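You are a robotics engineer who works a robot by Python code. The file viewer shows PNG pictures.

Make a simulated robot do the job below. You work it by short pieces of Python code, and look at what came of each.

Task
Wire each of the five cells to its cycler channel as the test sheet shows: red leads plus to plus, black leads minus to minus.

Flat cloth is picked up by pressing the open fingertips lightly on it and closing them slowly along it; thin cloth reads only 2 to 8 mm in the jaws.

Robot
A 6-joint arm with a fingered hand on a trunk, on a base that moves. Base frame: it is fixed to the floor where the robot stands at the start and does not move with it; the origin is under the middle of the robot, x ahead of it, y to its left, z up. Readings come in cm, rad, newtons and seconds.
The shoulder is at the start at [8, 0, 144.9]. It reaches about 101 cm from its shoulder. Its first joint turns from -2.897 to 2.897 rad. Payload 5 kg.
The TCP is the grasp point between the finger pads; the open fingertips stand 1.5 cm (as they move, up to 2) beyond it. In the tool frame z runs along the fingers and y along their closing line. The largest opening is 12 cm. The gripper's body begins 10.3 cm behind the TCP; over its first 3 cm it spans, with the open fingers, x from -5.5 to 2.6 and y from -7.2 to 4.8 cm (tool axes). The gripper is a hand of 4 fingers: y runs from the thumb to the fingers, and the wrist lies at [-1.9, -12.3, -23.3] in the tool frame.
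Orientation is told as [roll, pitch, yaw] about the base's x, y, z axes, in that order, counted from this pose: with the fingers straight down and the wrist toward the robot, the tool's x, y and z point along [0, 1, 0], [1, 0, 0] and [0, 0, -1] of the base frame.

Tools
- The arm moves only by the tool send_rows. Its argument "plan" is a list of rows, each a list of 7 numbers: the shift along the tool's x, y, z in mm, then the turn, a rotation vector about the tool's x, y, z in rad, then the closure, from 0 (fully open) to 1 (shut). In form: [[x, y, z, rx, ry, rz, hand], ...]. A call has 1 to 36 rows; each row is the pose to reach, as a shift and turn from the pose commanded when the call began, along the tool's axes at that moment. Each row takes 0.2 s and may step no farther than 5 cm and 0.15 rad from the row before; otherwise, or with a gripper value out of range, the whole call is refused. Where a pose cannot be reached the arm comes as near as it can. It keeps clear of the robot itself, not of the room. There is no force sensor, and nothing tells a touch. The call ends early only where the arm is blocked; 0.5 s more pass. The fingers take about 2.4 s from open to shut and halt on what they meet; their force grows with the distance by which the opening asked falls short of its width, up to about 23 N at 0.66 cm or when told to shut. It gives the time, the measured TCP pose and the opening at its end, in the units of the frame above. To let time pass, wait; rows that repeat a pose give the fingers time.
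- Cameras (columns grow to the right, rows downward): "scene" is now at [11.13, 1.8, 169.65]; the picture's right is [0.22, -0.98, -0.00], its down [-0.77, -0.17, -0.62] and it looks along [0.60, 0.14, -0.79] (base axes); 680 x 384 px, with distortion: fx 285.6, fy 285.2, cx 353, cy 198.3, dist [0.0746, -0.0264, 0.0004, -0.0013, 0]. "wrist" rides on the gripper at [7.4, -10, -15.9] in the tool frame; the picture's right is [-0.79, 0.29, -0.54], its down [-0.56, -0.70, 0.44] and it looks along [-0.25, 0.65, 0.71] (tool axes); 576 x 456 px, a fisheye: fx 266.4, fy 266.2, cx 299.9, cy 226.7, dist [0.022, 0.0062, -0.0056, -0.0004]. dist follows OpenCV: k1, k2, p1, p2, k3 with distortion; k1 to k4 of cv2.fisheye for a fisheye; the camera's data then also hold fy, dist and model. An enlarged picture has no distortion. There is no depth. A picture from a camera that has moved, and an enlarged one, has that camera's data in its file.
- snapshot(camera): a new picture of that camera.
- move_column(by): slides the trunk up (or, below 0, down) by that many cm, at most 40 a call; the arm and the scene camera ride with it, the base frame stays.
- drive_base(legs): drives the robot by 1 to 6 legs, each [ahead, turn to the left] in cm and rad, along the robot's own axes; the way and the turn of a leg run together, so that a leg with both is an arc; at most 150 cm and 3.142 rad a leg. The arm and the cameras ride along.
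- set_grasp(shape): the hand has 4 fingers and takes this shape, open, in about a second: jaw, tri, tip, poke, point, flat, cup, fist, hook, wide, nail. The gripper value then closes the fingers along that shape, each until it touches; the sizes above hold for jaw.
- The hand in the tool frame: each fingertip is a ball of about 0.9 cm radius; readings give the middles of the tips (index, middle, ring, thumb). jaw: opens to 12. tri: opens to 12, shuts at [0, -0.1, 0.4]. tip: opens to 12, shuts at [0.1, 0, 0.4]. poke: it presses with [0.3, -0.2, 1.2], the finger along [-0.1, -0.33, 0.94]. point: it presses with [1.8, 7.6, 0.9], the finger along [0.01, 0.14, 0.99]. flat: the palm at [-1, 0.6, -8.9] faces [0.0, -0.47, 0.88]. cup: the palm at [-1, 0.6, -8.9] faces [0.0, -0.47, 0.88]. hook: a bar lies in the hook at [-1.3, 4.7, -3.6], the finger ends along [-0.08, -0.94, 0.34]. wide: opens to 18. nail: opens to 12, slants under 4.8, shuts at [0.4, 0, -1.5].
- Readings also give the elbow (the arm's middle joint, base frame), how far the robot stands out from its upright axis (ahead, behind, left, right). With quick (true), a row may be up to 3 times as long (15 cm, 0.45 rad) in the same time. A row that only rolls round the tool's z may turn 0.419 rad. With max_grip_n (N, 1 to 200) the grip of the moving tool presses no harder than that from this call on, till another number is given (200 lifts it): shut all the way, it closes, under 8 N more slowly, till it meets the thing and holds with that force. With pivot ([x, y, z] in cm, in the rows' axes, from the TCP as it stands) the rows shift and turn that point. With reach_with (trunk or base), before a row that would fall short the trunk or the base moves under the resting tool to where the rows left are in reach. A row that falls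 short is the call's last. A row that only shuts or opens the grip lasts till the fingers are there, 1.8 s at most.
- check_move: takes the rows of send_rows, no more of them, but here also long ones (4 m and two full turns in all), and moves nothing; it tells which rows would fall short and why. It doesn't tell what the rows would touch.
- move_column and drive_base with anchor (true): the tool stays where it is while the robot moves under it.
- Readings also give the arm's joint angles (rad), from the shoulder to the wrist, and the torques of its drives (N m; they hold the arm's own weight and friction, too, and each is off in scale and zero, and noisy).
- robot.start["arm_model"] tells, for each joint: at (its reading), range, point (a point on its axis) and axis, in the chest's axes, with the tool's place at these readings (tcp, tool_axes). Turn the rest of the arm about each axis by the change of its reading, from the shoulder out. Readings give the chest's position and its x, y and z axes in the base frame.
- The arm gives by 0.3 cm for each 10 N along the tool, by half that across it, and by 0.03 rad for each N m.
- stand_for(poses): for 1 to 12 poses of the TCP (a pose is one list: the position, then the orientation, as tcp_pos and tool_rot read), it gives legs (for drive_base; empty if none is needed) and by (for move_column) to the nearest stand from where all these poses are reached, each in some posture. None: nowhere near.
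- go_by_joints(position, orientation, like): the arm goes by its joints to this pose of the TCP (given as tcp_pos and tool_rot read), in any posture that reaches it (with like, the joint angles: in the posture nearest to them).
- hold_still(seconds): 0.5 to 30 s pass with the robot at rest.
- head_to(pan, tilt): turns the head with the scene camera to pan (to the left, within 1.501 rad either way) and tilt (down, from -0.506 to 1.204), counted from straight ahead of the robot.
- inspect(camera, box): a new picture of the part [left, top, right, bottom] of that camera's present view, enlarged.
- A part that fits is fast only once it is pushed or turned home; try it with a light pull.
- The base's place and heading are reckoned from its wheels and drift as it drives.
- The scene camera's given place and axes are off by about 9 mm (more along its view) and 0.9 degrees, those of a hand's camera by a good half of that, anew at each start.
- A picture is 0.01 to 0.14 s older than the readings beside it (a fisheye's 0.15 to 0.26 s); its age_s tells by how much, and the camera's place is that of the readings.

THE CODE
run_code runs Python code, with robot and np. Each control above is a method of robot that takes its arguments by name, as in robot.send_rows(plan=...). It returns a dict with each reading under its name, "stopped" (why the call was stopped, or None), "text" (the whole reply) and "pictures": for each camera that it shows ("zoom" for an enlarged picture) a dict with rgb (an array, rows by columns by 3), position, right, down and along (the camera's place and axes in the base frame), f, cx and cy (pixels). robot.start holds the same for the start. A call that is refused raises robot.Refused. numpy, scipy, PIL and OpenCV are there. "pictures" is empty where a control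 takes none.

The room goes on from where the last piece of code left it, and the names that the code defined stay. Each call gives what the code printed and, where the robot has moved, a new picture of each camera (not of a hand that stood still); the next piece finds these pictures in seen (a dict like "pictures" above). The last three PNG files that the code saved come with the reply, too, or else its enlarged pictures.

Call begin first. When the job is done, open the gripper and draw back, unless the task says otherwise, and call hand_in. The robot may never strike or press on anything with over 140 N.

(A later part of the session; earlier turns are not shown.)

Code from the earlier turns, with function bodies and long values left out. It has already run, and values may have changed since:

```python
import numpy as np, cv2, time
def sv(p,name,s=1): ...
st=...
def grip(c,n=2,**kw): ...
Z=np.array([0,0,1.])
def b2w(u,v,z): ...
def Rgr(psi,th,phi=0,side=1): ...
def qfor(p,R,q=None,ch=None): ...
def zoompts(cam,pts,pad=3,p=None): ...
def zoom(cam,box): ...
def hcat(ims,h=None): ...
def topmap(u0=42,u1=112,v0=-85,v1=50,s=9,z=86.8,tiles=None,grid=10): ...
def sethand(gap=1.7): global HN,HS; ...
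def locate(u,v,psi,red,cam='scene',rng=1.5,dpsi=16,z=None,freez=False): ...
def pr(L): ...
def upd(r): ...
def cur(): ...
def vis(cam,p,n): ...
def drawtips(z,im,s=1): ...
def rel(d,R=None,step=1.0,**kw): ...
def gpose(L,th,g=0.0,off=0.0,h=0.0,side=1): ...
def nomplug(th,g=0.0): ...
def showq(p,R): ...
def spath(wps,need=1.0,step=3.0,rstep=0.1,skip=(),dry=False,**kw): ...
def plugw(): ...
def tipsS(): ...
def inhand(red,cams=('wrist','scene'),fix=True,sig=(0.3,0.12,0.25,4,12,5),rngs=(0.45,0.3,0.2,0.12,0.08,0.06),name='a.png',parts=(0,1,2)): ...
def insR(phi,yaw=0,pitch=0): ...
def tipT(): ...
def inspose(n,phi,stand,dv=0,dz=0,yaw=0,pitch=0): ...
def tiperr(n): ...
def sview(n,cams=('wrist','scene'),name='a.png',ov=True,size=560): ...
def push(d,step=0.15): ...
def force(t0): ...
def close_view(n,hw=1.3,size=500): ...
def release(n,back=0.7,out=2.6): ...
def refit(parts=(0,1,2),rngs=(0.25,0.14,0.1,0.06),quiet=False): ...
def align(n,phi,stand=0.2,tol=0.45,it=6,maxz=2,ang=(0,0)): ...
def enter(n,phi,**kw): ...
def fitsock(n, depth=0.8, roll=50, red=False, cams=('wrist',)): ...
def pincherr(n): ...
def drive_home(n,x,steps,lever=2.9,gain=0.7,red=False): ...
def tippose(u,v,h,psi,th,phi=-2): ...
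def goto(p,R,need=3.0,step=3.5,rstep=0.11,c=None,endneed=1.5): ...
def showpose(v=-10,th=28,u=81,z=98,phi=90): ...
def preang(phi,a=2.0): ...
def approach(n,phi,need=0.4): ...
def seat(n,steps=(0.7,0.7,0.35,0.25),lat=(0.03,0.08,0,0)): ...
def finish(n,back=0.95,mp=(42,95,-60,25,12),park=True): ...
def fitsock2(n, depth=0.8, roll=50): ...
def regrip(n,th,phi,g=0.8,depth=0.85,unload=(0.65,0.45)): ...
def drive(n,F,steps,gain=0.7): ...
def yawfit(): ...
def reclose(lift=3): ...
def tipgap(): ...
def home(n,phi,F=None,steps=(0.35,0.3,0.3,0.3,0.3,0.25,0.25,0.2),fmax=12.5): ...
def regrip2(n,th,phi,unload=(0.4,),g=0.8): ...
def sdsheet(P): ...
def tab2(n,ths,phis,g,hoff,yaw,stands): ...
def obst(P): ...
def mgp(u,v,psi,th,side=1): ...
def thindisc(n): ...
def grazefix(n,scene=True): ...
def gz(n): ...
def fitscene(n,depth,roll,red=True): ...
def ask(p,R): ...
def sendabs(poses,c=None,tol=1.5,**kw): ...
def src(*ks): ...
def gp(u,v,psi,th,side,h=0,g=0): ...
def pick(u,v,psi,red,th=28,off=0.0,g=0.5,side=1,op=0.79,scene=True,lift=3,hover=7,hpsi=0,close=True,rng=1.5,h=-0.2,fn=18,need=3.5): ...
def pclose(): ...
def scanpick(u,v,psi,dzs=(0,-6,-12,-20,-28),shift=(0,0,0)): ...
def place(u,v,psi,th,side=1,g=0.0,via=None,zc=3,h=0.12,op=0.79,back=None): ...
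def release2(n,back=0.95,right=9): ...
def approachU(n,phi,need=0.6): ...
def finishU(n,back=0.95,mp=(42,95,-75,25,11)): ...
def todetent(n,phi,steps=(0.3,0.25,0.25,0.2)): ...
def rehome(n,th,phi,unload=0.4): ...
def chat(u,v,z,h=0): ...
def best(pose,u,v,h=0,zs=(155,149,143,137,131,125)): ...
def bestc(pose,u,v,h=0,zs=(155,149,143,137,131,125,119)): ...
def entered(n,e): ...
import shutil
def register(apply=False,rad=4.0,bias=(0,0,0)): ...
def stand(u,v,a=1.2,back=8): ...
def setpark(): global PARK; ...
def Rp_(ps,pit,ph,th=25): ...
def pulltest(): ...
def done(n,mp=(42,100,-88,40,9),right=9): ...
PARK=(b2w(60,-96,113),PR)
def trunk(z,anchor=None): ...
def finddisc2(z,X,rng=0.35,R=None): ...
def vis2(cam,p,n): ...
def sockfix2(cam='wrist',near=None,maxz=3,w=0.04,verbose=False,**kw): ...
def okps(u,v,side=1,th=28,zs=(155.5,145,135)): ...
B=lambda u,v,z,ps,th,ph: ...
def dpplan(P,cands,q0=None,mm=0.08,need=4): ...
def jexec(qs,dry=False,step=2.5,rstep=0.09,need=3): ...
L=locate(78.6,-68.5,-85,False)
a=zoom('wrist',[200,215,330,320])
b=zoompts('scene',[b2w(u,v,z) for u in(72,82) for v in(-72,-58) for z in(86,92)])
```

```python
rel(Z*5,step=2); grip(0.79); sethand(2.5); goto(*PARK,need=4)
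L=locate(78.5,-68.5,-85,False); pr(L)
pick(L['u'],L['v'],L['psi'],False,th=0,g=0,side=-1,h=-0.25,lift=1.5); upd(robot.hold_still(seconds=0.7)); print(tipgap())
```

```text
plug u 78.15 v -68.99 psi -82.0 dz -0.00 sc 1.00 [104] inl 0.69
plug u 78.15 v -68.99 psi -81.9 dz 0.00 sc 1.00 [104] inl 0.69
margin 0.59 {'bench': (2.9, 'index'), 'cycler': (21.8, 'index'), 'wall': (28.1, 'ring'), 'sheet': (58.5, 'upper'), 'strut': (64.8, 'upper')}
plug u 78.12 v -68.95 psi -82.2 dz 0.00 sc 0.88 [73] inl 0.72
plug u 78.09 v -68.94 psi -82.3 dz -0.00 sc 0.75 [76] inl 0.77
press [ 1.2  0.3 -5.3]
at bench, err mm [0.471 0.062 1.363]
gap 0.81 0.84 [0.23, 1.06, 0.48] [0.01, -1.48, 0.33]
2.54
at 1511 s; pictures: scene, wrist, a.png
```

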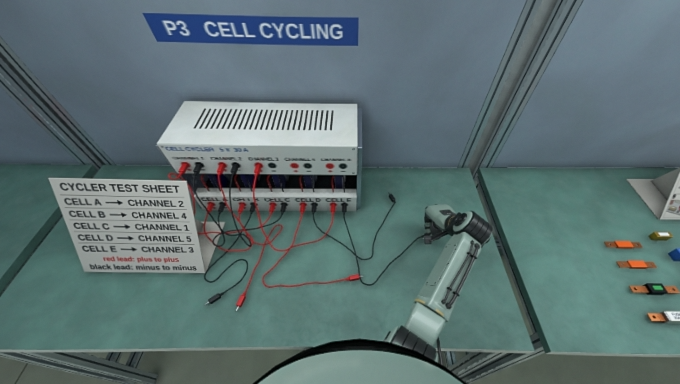

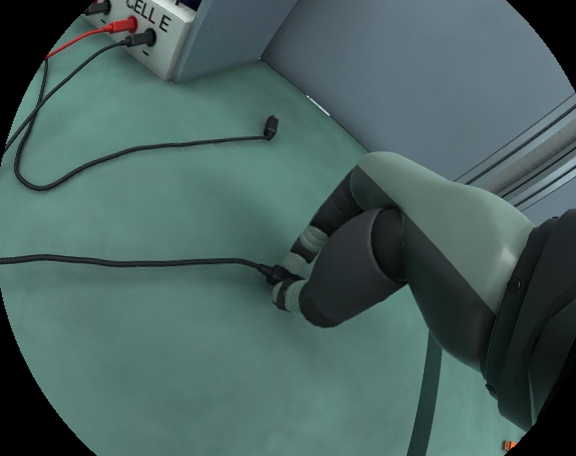

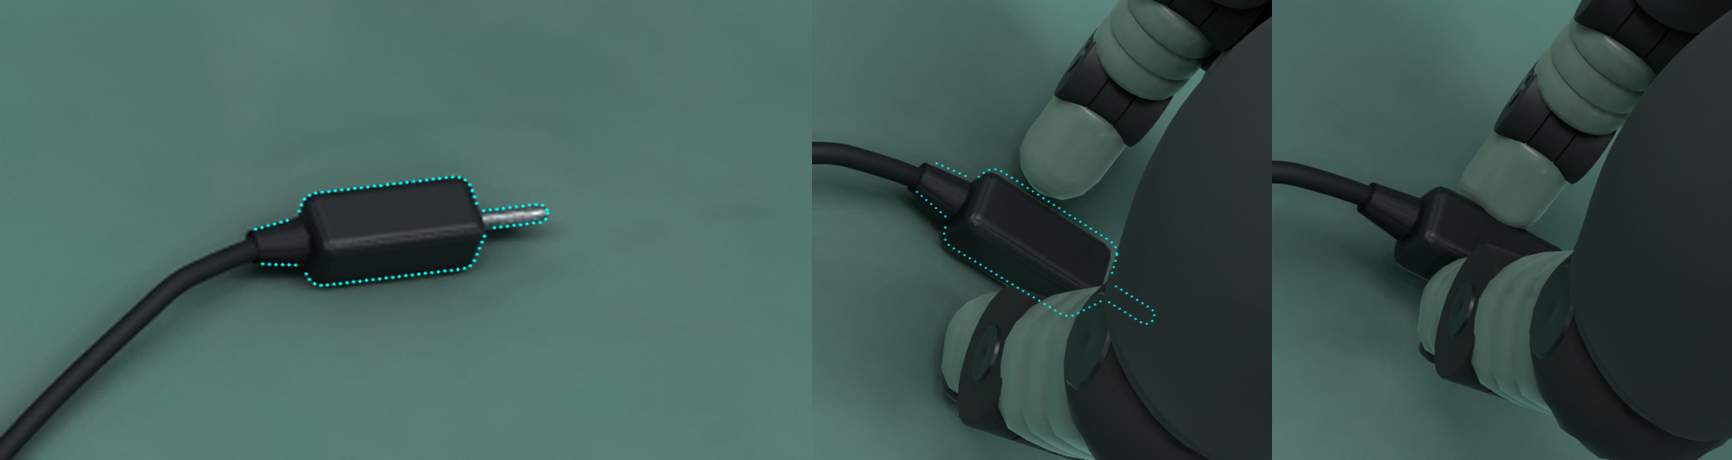

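```python
via=[gp(72,-69,-65,0,-1,1.5),gp(66,-66,-35,0,-1,1.5),gp(68,-63,-10,4,-1,1.5)]
print([ '%.2f'%qfor(*w)[1] for w in via+[gp(75,-61,-5,5,-1,1)]])
place(75,-61,-5,5,side=-1,via=via,zc=1.3,h=0.2)
goto(*PARK,need=4); sv(topmap(42,100,-90,-10,10),'b.png')
```

```text
['0.54', '0.20', '0.08', '0.20']
at 1526 s; pictures: scene, wrist, b.png
```

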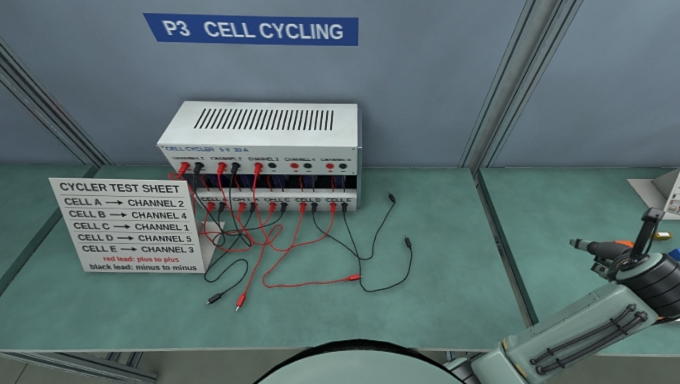

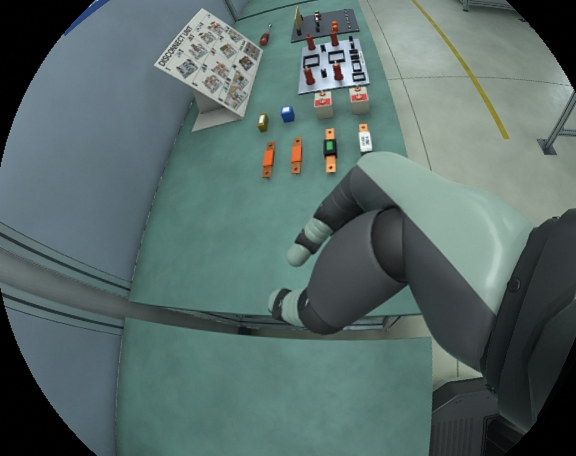

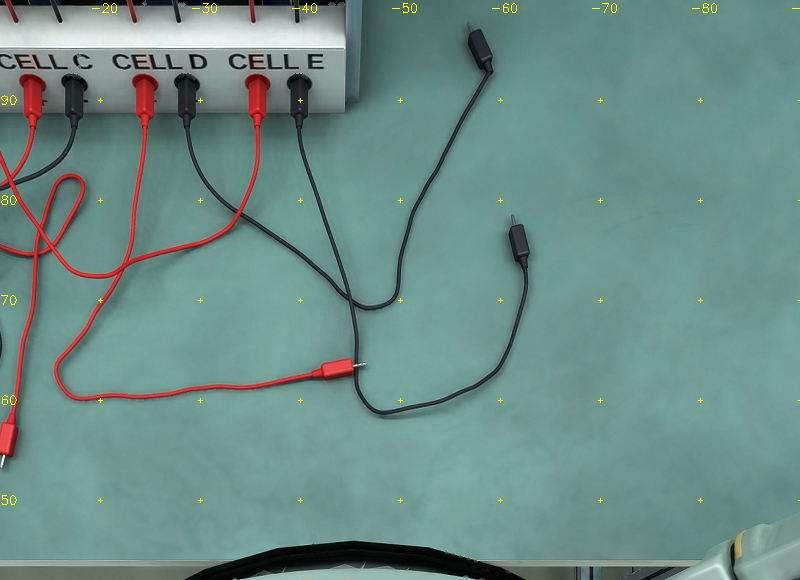

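```python
L=locate(75.7,-61.8,12,False); pr(L); scanpick(L['u'],L['v'],L['psi'],(9,4,0))
trunk(155.3); pick(L['u'],L['v'],L['psi'],False,th=28,lift=2); upd(robot.hold_still(seconds=0.7)); print(tipgap())
wp=[(b2w(76,-65,98),Rgr(5,28,25)),(b2w(76,-64,112),Rgr(0,28,55)),(b2w(77,-50,117),Rgr(0,28,70)),showpose(-34.5,28,81,116)]; spath(wp,dry=True)
```

```text
plug u 75.59 v -61.83 psi 13.5 dz -0.00 sc 0.99 [107] inl 0.97
z 155 A ['16:0.36', '22:0.31', '28:0.27', '34:0.24'] B ['-28:-9.00', '-20:-9.00', '-10:-9.00', '0:-9.00', '12:-9.00']
z 150 A ['16:0.35', '22:0.30', '28:0.25', '34:0.21'] B ['-28:-9.00', '-20:-9.00', '-10:-9.00', '0:-9.00', '12:0.31']
z 146 A ['16:0.35', '22:0.30', '28:0.25', '34:0.20'] B ['-28:-9.00', '-20:-9.00', '-10:-9.00', '0:0.24', '12:0.17']
trunk 155.15 tcp [ 60.  -96.  121.7]
plug u 75.61 v -61.84 psi 13.6 dz -0.00 sc 1.00 [110] inl 0.98
margin 0.25 {'bench': (2.5, 'ring'), 'cycler': (17.9, 'cam'), 'wall': (35.5, 'index'), 'sheet': (49.7, 'wrist'), 'strut': (56.4, 'wrist')}
plug u 75.41 v -61.46 psi 13.6 dz -0.00 sc 0.47 [56] inl 0.89
plug u 75.51 v -61.43 psi 13.8 dz -0.00 sc 0.61 [72] inl 0.77
press [ 5.5 -3.2 -9.6]
at bench, err mm [-0.653 -1.099  2.452]
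gap 0.89 0.92 [0.27, 1.19, 0.54] [-0.04, -1.59, 0.31]
yaw in pinch -3.7 score 78 c [ 0.458 -0.414  1.024]
2.83
22 (np.float64(0.04853492313360763), np.float64(0.14237455648611475)) {'bench': (3.7, 'tips', 0), 'cycler': (6.9, 'tips', 21), 'wall': (29.4, 'tips', 21), 'sheet': (35.3, 'tips', 21), 'strut': (43.0, 'tips', 21)}
at 1537 s; pictures: scene, wrist, a.png
```

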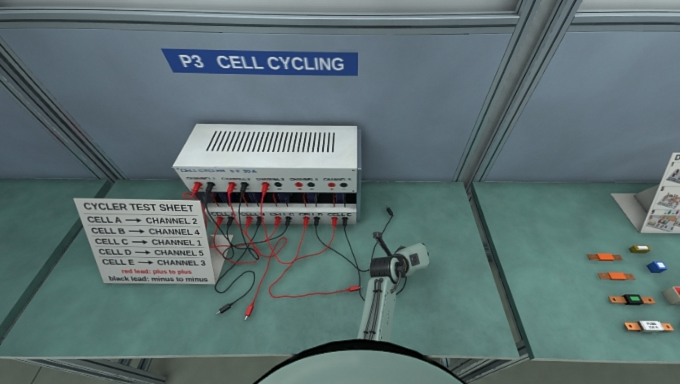

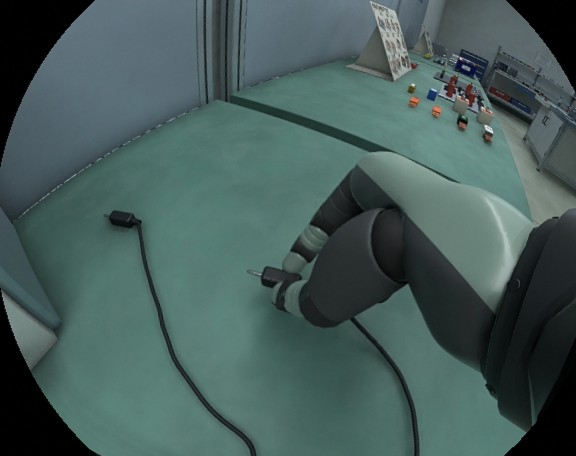

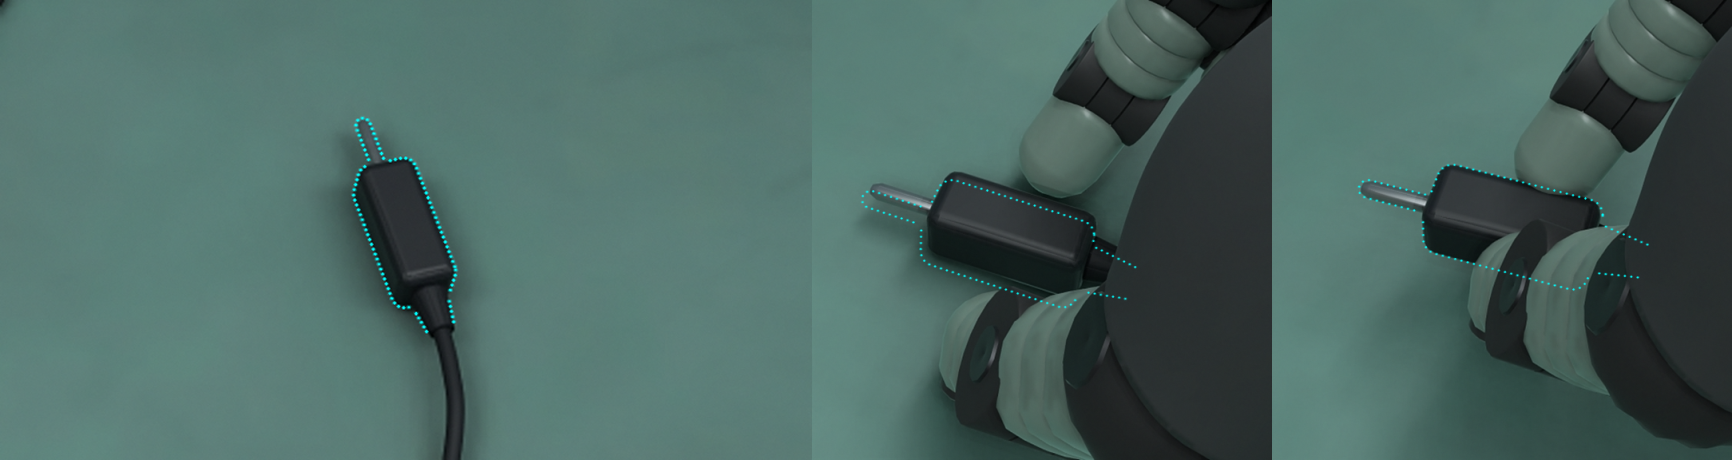

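```python
spath(wp,step=2.5); inhand(False,sig=(0.3,0.15,0.3,4,12,8),name='b.png'); print(tipgap())
```

```text
fix [(6, [-0.8, 1.1, 0.3], 0.03), (6, [1.9, 0.6, -1.6], 0.02)]
inhand c [ 0.565 -0.325  1.139] th 28.9 yaw -0.2 roll 0.2 tip [ 3.182 -0.337  2.586] [100, 64] inl 0.79
2.7
at 1543 s; pictures: scene, wrist, b.png
```

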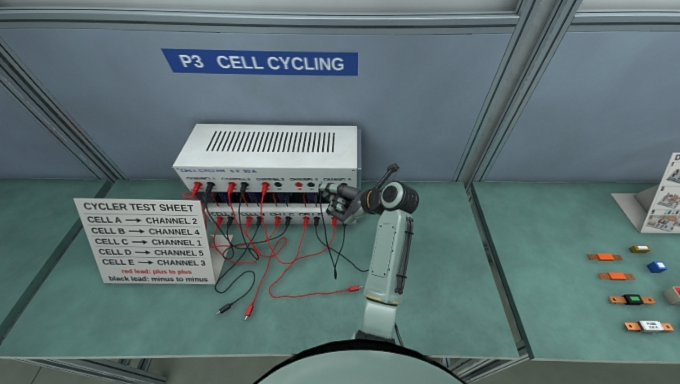

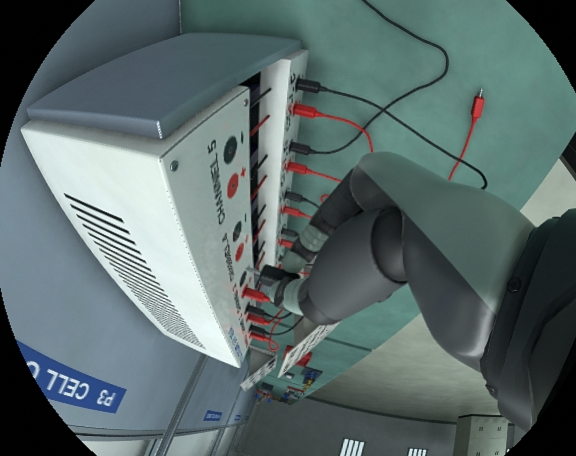

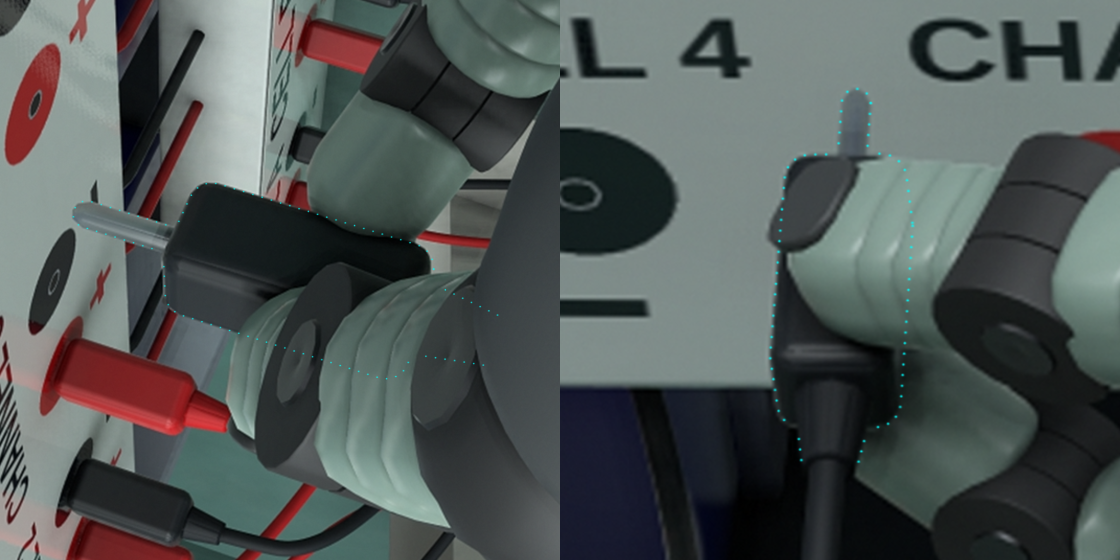

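```python
e=approachU('3-',72); shutil.copy('a.png','b.png')
if entered('3-',e): todetent('3-',72)
```

```text
refit x mm [-0.01 -0.06  0.74] tip shift [ 0.14  0.59 -0.29] [99] inl 0.78
  tip err mm [-6.73 -1.39  0.94] ang [-1.8 -2.8] 3-3+C-C+ rms 0.02
  refit x mm [-0.03  0.01  0.01] tip shift [-0.03  0.02 -0.02] [99] inl 0.76
  tip err mm [-2.78  0.21 -0.79] ang [-0.8 -1.9] 3-3+C-C+ rms 0.01
  tip err mm [-0.85  0.43  0.47] ang [-0.8 -1.9] 3-3+C-C+ rms 0.01
  tip err mm [-2.84 -0.05  0.14] ang [-0.3 -1.9] 3-3+C-C+ rms 0.01
  refit x mm [-0.38  0.04 -0.08] tip shift [-0.36 -0.01 -0.12] [67] inl 0.75
entered [ 3.353  0.08  -0.053] [-0.21  -1.787] F [ 2.796  1.178 -0.905]
   3- depth mm 3.4 tilt 1.7 roll 73.1 [60] inl 0.79
   3- depth mm 5.7 tilt -0.4 roll 74.3 [45] inl 0.91
   push 0.3 lat [-0.4 -0.7] F [4.1 1.  0.3] 4 [0.27, 1.19, 0.54] [0.14, -1.45, 0.34]
   3- depth mm 7.4 tilt -0.4 roll 72.5 [64] inl 0.83
   push 0.25 lat [ 0.5 -0.3] F [3.2 0.3 1.8] 4 [0.27, 1.19, 0.54] [0.14, -1.45, 0.34]
   3- depth mm 8.1 tilt -1.3 roll 71.8 [68] inl 0.83
   push 0.25 lat [0.2 0. ] F [6.6 2.3 0.3] 4 [0.27, 1.19, 0.54] [0.0, -1.54, 0.29]
gap 2.6399999999999997 2.73
at 1555 s; pictures: scene, wrist, b.png, a.png
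```

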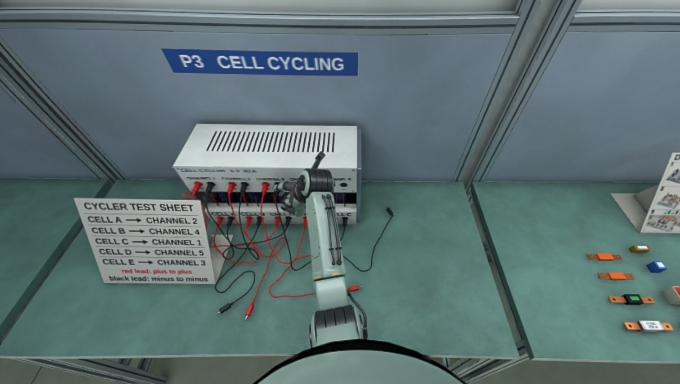

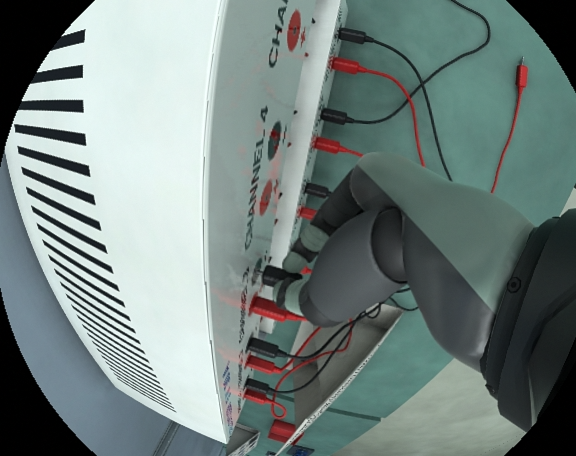

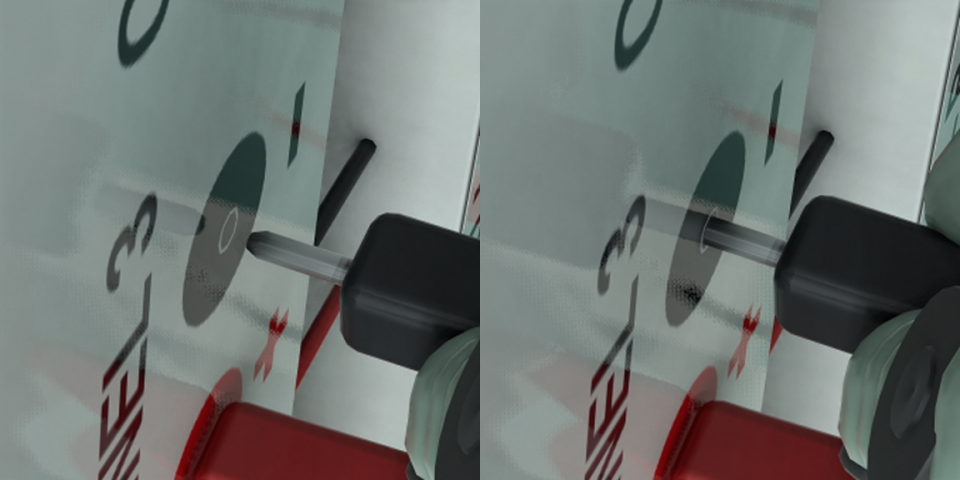

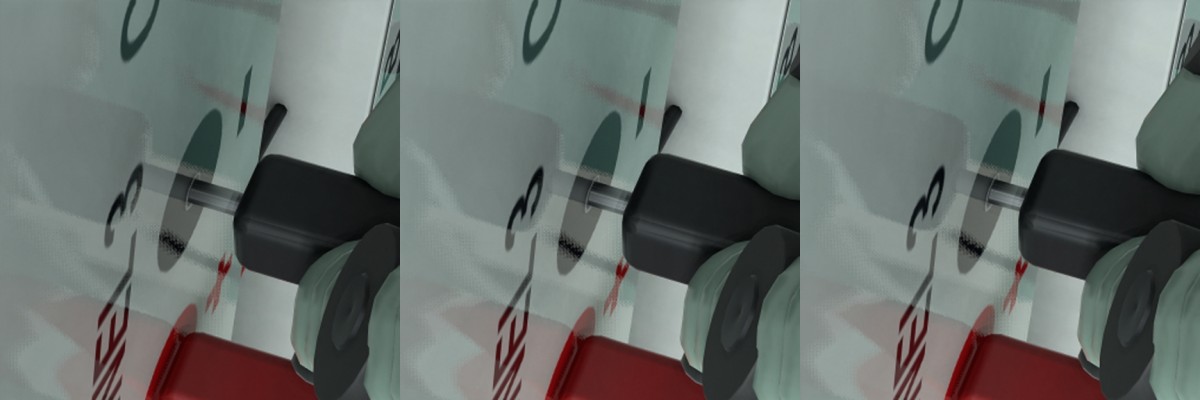

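```python
res=rehome('3-',31,72,unload=0.25)
```

```text
unloaded [2.893 0.063 1.067]
unloaded [-0.893 -0.455 -0.328]
   3- depth mm 8.3 tilt 0.0 roll 72.4 [73] inl 0.96
regrip err [-0.475 -0.635  0.202]
   3- depth mm 8.2 tilt -2.8 roll 68.0 [74] inl 0.87
2.59 [ 0.762 -0.233  0.831]
   3- depth mm 8.2 tilt -2.9 roll 68.2 [73] inl 0.84
   push 0.35 lat [0.6 0.7] F [ 6.4 -0.8  4.5] 4 [0.38, 1.34, 0.55] [0.03, -1.36, 0.35]
   3- depth mm 8.6 tilt -2.7 roll 68.3 [73] inl 0.86
   push 0.3 lat [0.6 0.8] F [10.4  2.   3.4] 4 [0.38, 1.34, 0.55] [0.03, -1.36, 0.35]
   3- depth mm 13.6 tilt -1.2 roll 69.8 [71] inl 0.85
   push 0.3 lat [0.6 0.7] F [7.6 0.1 5.2] 4 [0.38, 1.34, 0.55] [0.08, -1.48, 0.33]
   3- depth mm 13.8 tilt -0.5 roll 70.2 [70] inl 0.77
   push 0.3 lat [0. 0.] F [13.4  1.6  4.6] 4 [0.38, 1.34, 0.55] [-0.06, -1.22, 0.31]
RESULT home
at 1564 s; pictures: scene, wrist, b.png, a.png
```

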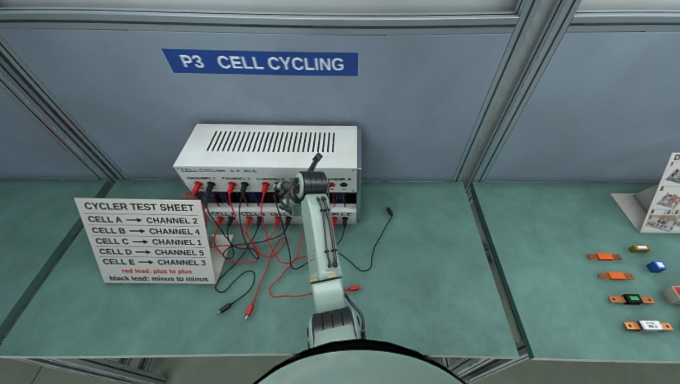

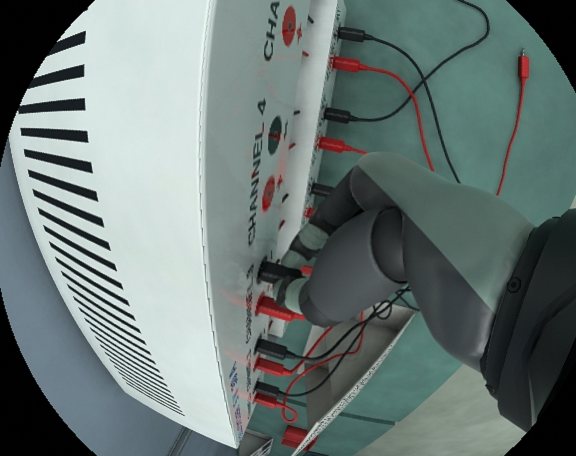

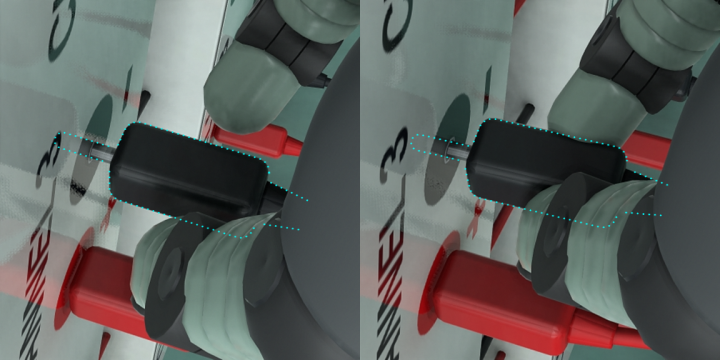

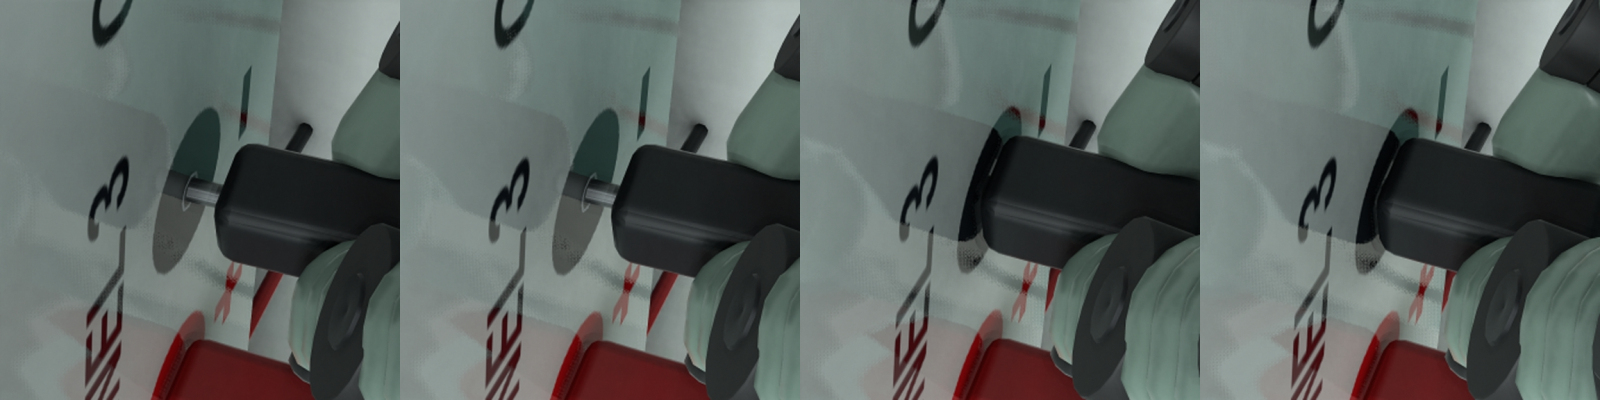

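```python
push(0.1); done('3-',mp=(45,100,-70,15,12))
```

```text
push to pull N [15.4, 5.1, 2.5, -0.3, -4.9]
at 1579 s; pictures: scene, wrist, a.png, b.png
```

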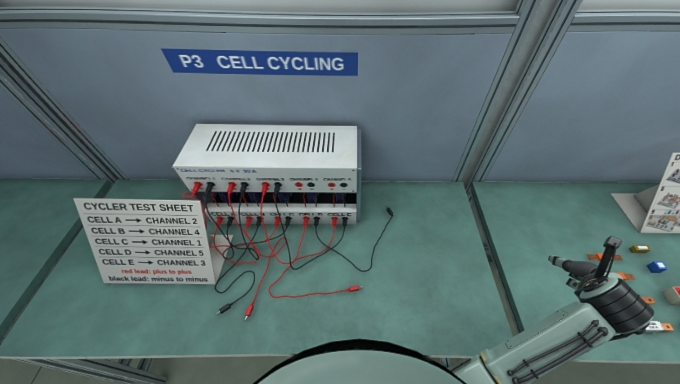

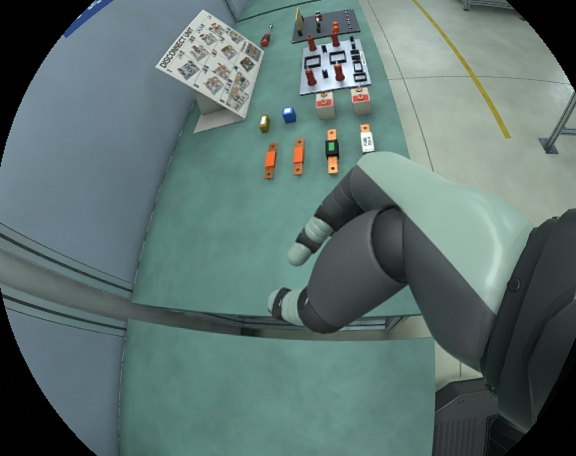

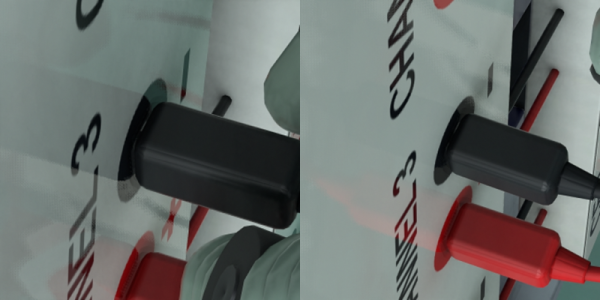

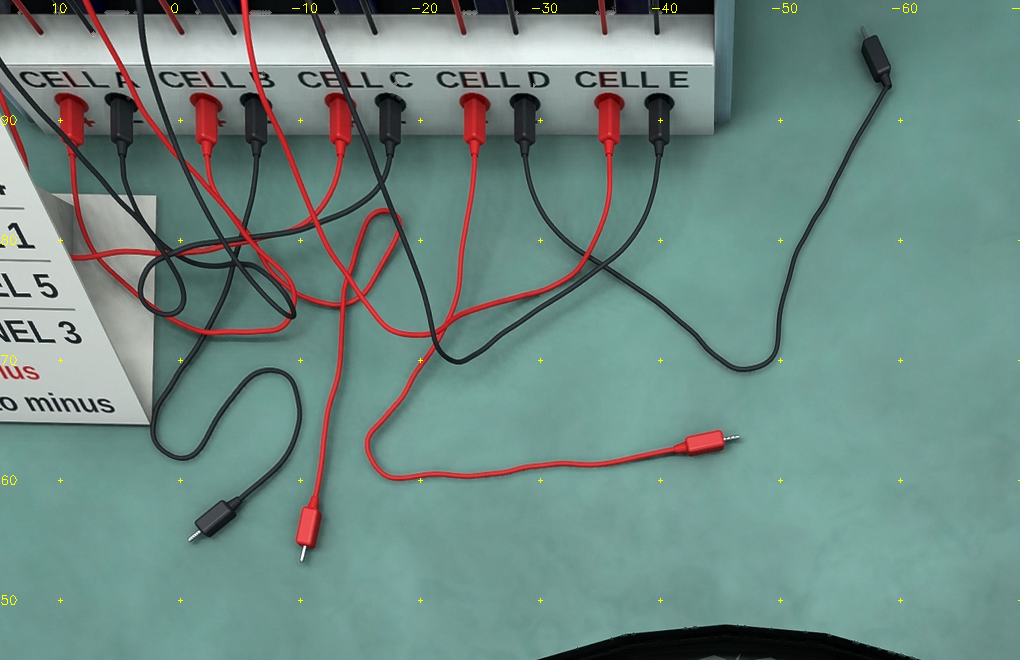

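```python
L=locate(56.2,-10.7,168,True); pr(L); scanpick(L['u'],L['v'],L['psi'],(0,-4))
pick(L['u'],L['v'],L['psi'],True,th=28,hpsi=-20,hover=6,lift=2); upd(robot.hold_still(seconds=0.7)); print(tipgap())
wp=[gp(58,-13,150,28,1,6),gp(63,-17,110,28,1,10),gp(66,-22,60,28,1,11),(b2w(67,-25,101),Rgr(20,28,35)),(b2w(71,-27,109),Rgr(10,28,65)),showpose(-24.3,28,81,116.5)]; spath(wp,dry=True)
```

```text
plug u 55.98 v -10.79 psi 168.2 dz -0.00 sc 1.00 [124] inl 1.00
z 155 A ['16:0.38', '22:0.44', '28:0.50', '34:0.56'] B ['-28:-0.07', '-20:0.05', '-10:0.10', '0:0.09', '12:0.15']
z 151 A ['16:0.37', '22:0.42', '28:0.47', '34:0.47'] B ['-28:0.02', '-20:-0.01', '-10:-0.05', '0:-0.07', '12:-0.07']
plug u 56.00 v -10.79 psi 168.1 dz -0.00 sc 1.00 [124] inl 0.96
margin 0.51 {'bench': (2.5, 'ring'), 'cycler': (17.9, 'wrist'), 'wall': (40.4, 'wrist'), 'sheet': (9.8, 'ring'), 'strut': (16.4, 'ring')}
plug u 55.85 v -10.80 psi 168.3 dz -0.00 sc 0.45 [56] inl 1.00
plug u 55.92 v -11.19 psi 167.4 dz -0.00 sc 0.75 [72] inl 0.75
press [-0.6  0.3 -3.5]
at bench, err mm [1.067 1.028 2.877]
gap 0.72 0.69 [0.23, 1.23, 0.56] [0.19, -1.53, 0.41]
yaw in pinch -4.3 score 72 c [ 0.391 -0.265  1.081]
2.76
41 (np.float64(0.051078108622611085), np.float64(0.15789701491864738)) {'bench': (3.0, 'tips', 0), 'cycler': (6.9, 'tips', 40), 'wall': (29.4, 'tips', 40), 'sheet': (11.4, 'ring', 0), 'strut': (17.9, 'ring', 0)}
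at 1592 s; pictures: scene, wrist, a.png
```

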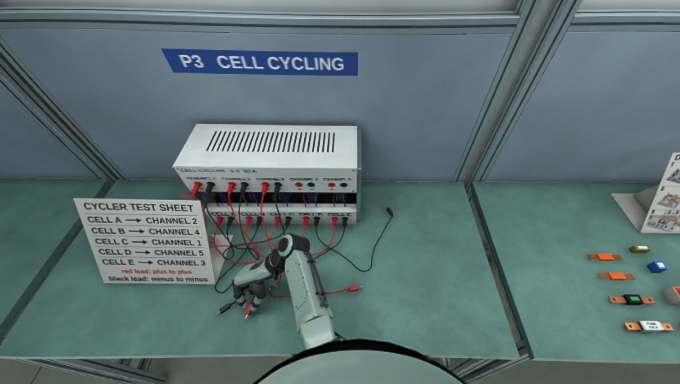

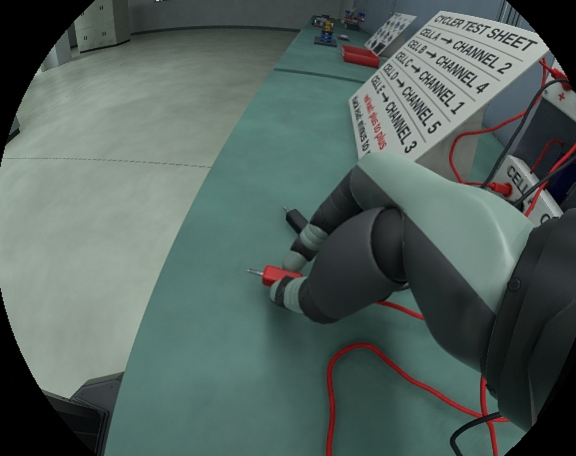

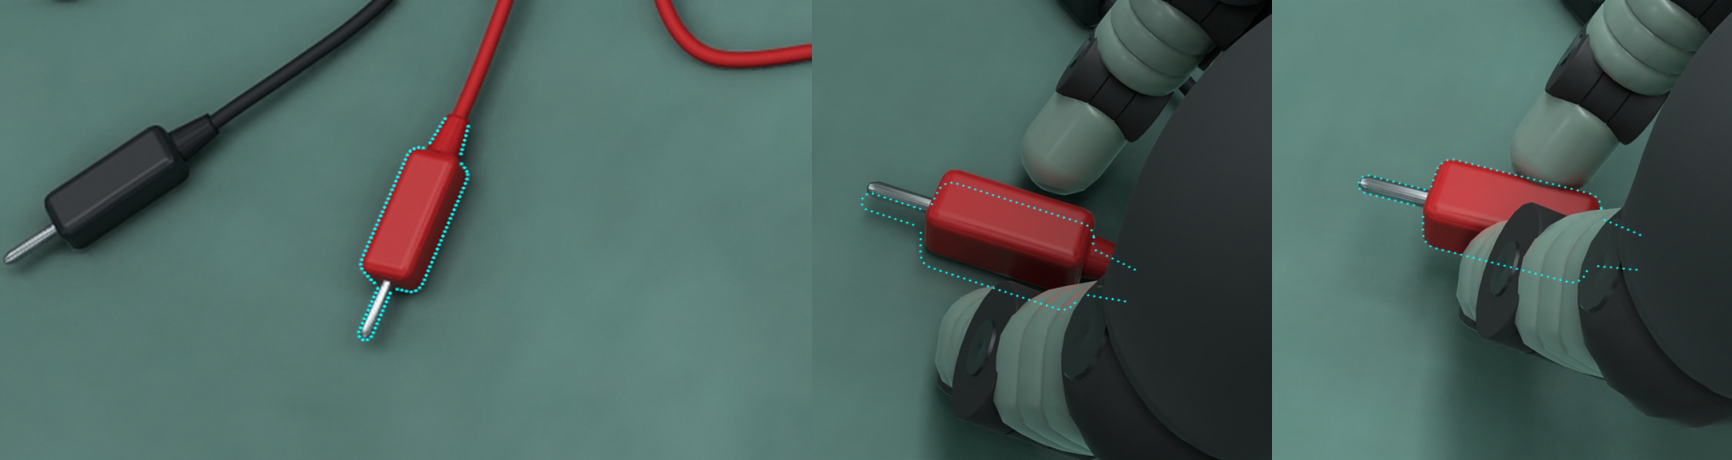

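```python
spath(wp[:-1],step=2.2); print(tipgap()); sv(zoompts('scene',[b2w(u,v,z) for u in(62,89) for v in(-32,0) for z in(87,110)]),'c.png',1.5)
```

```text
2.76
at 1601 s; pictures: scene, wrist, c.png
```

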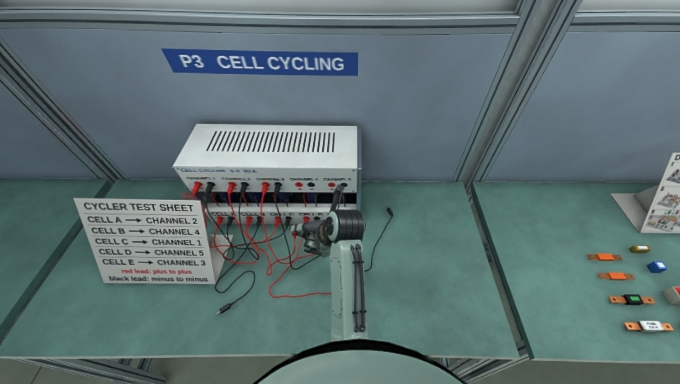

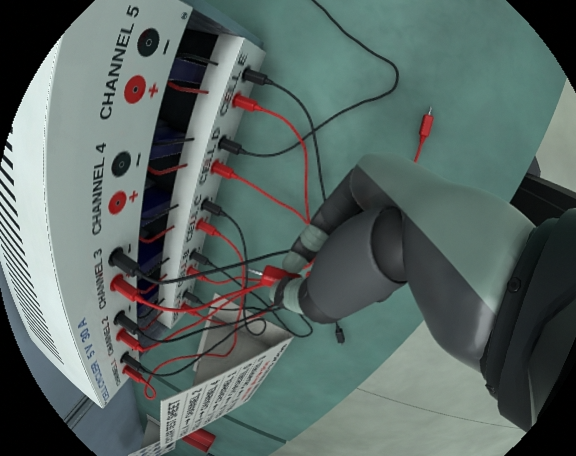

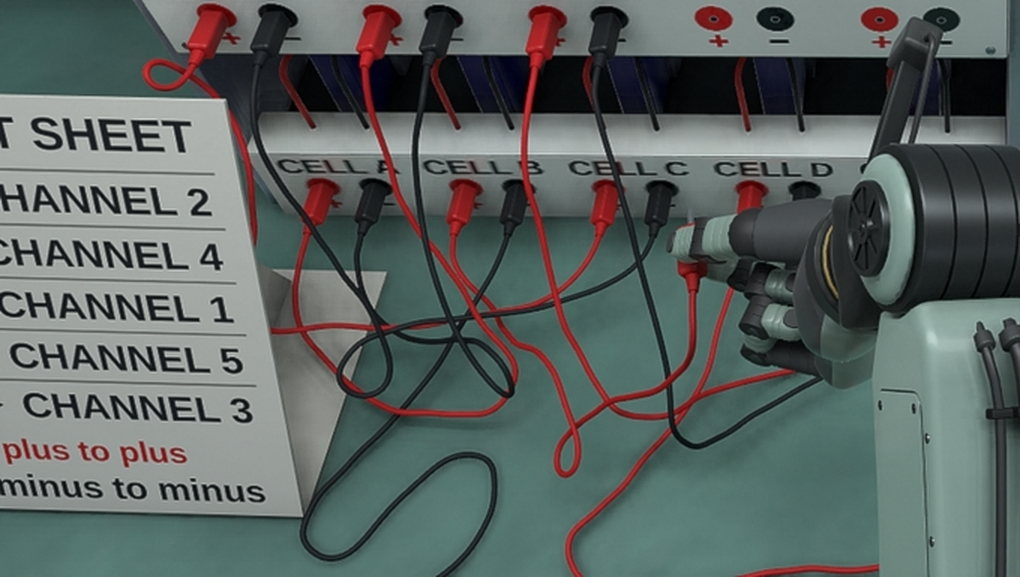

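```python
spath([showpose(-24.3,28,81.5,115.5)],step=2); inhand(True,sig=(0.3,0.15,0.3,4,12,8),name='b.png'); print(tipgap())
```

```text
fix [(6, [-2.3, -0.5, -2.0], 0.02), (5, [2.7, 0.7, -1.5], 0.02)]
inhand c [ 0.349 -0.057  1.417] th 34.3 yaw 3.4 roll 12.9 tip [2.815 0.119 3.1  ] [63, 39] inl 0.53
2.76
at 1603 s; pictures: scene, wrist, b.png
```

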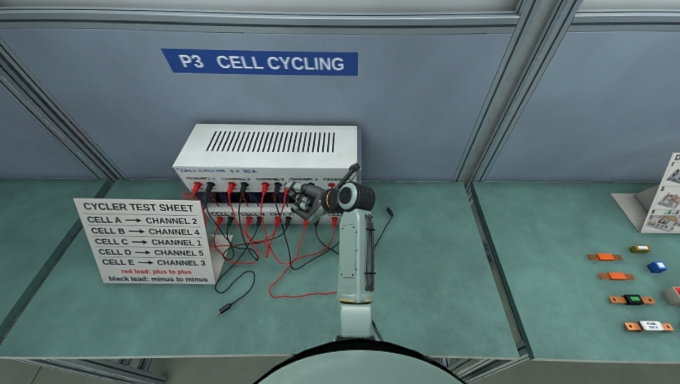

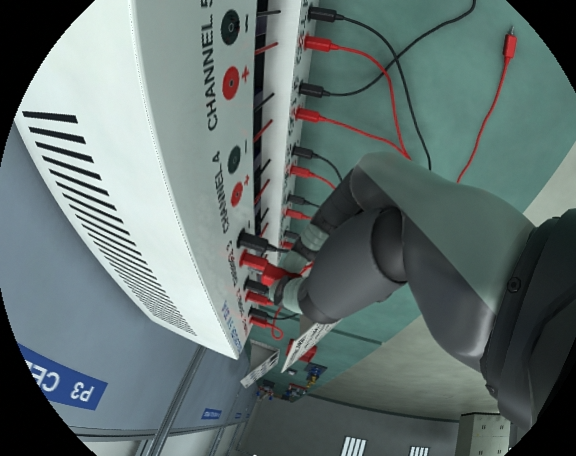

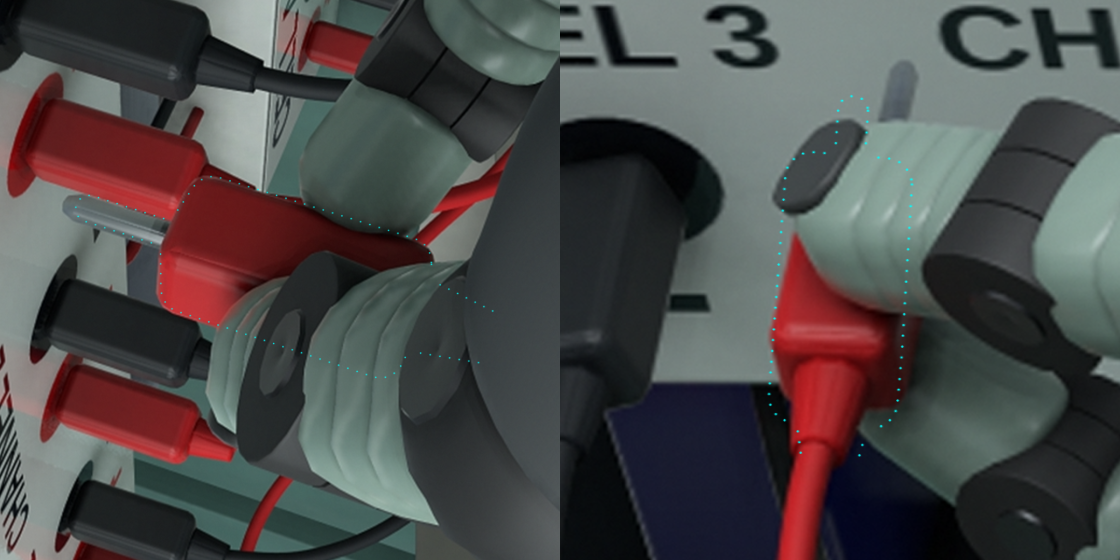

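```python
spath([showpose(-24.8,28,81.5,116.5,110)],step=2)
c,Rp=nomplug(26.5,0.5); st.pl=(np.array([0.42,-0.27,1.14]),Rp)
inhand(True,sig=(0.3,0.15,0.3,4,12,8),name='b.png'); print(tipgap())
```

```text
fix [(5, [-0.8, 1.3, 0.0], 0.04), (5, [2.0, 0.7, -1.3], 0.03)]
inhand c [ 0.422 -0.292  1.081] th 26.3 yaw -2.2 roll 0.4 tip [ 3.102 -0.405  2.403] [95, 86] inl 0.88
2.76
at 1605 s; pictures: scene, wrist, b.png
```

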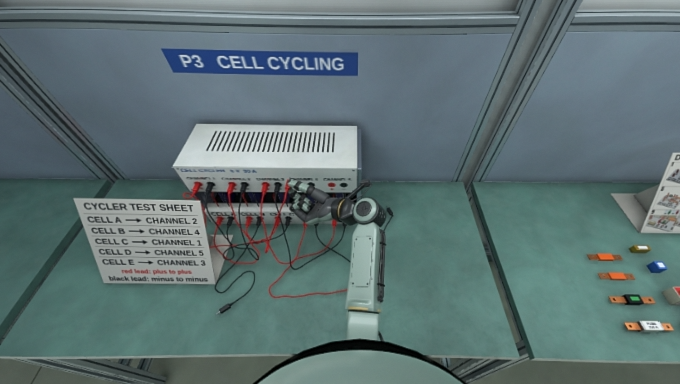

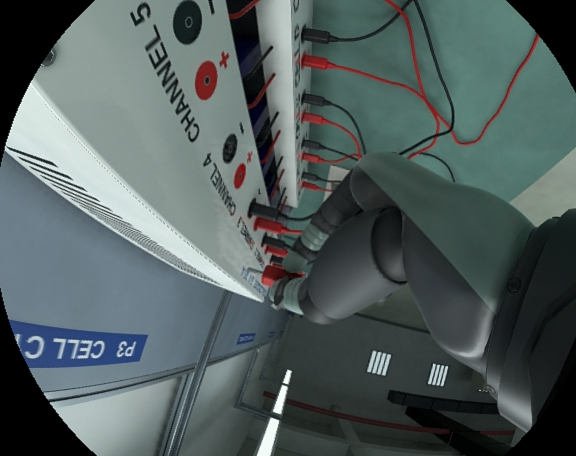

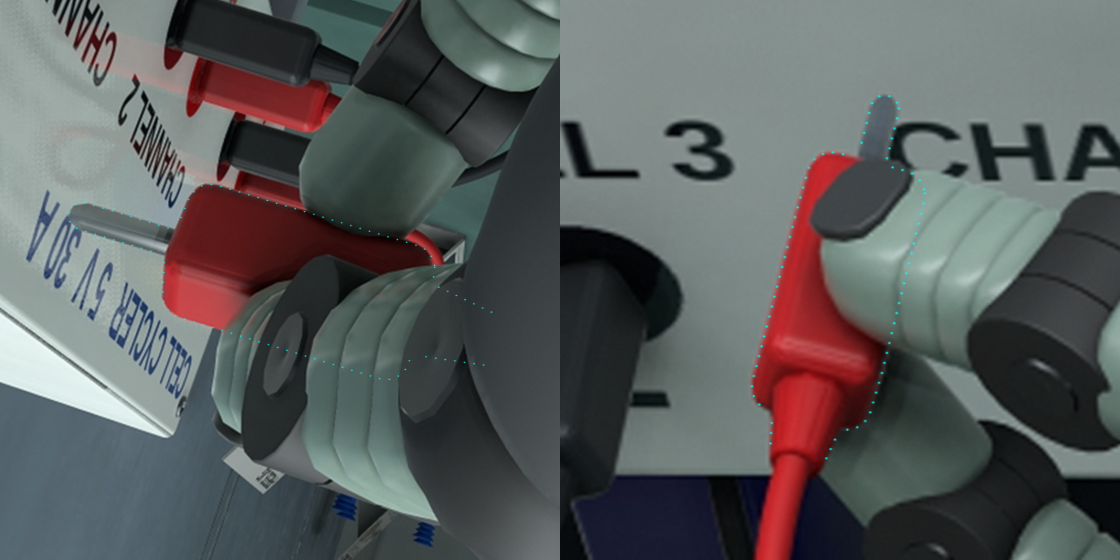

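```python
e=approachU('4+',72); shutil.copy('a.png','b.png')
if entered('4+',e): todetent('4+',72)
```

```text
refit x mm [ 0.14 -0.3   0.4 ] tip shift [0.15 0.08 0.01] [95] inl 0.89
  tip err mm [-6.79 -0.11 -1.33] ang [-1.1 -2.4] 4+4-D+D- rms 0.01
  refit x mm [0.14 0.28 0.14] tip shift [ 0.22  0.36 -0.12] [96] inl 0.87
  tip err mm [-2.14 -0.39  0.31] ang [-0.8 -2.1] 4+4-D+D- rms 0.00
  refit x mm [-0.17  0.03 -0.04] tip shift [-0.16 -0.01 -0.06] [62] inl 0.83
entered [ 2.539 -0.42   0.34 ] [-0.706 -2.078] F [1.091 0.107 0.68 ]
   4+ depth mm 2.6 tilt 1.9 roll 73.3 [42] inl 1.00
   4+ depth mm 4.2 tilt -0.8 roll 72.3 [58] inl 0.80
   push 0.3 lat [-0.3 -0.9] F [2.7 0.2 0.9] 4 [0.23, 1.23, 0.56] [0.14, -1.47, 0.44]
   4+ depth mm 6.8 tilt 0.3 roll 73.2 [61] inl 0.81
   push 0.25 lat [ 0.5 -0. ] F [ 1.1 -0.8  3.4] 4 [0.23, 1.23, 0.56] [0.19, -1.37, 0.45]
   4+ depth mm 7.6 tilt -0.3 roll 73.1 [63] inl 0.83
   push 0.25 lat [ 0.1 -0.3] F [4.9 1.  0.7] 4 [0.23, 1.23, 0.56] [0.15, -1.35, 0.44]
gap 2.76 2.58
at 1613 s; pictures: scene, wrist, b.png, a.png
```

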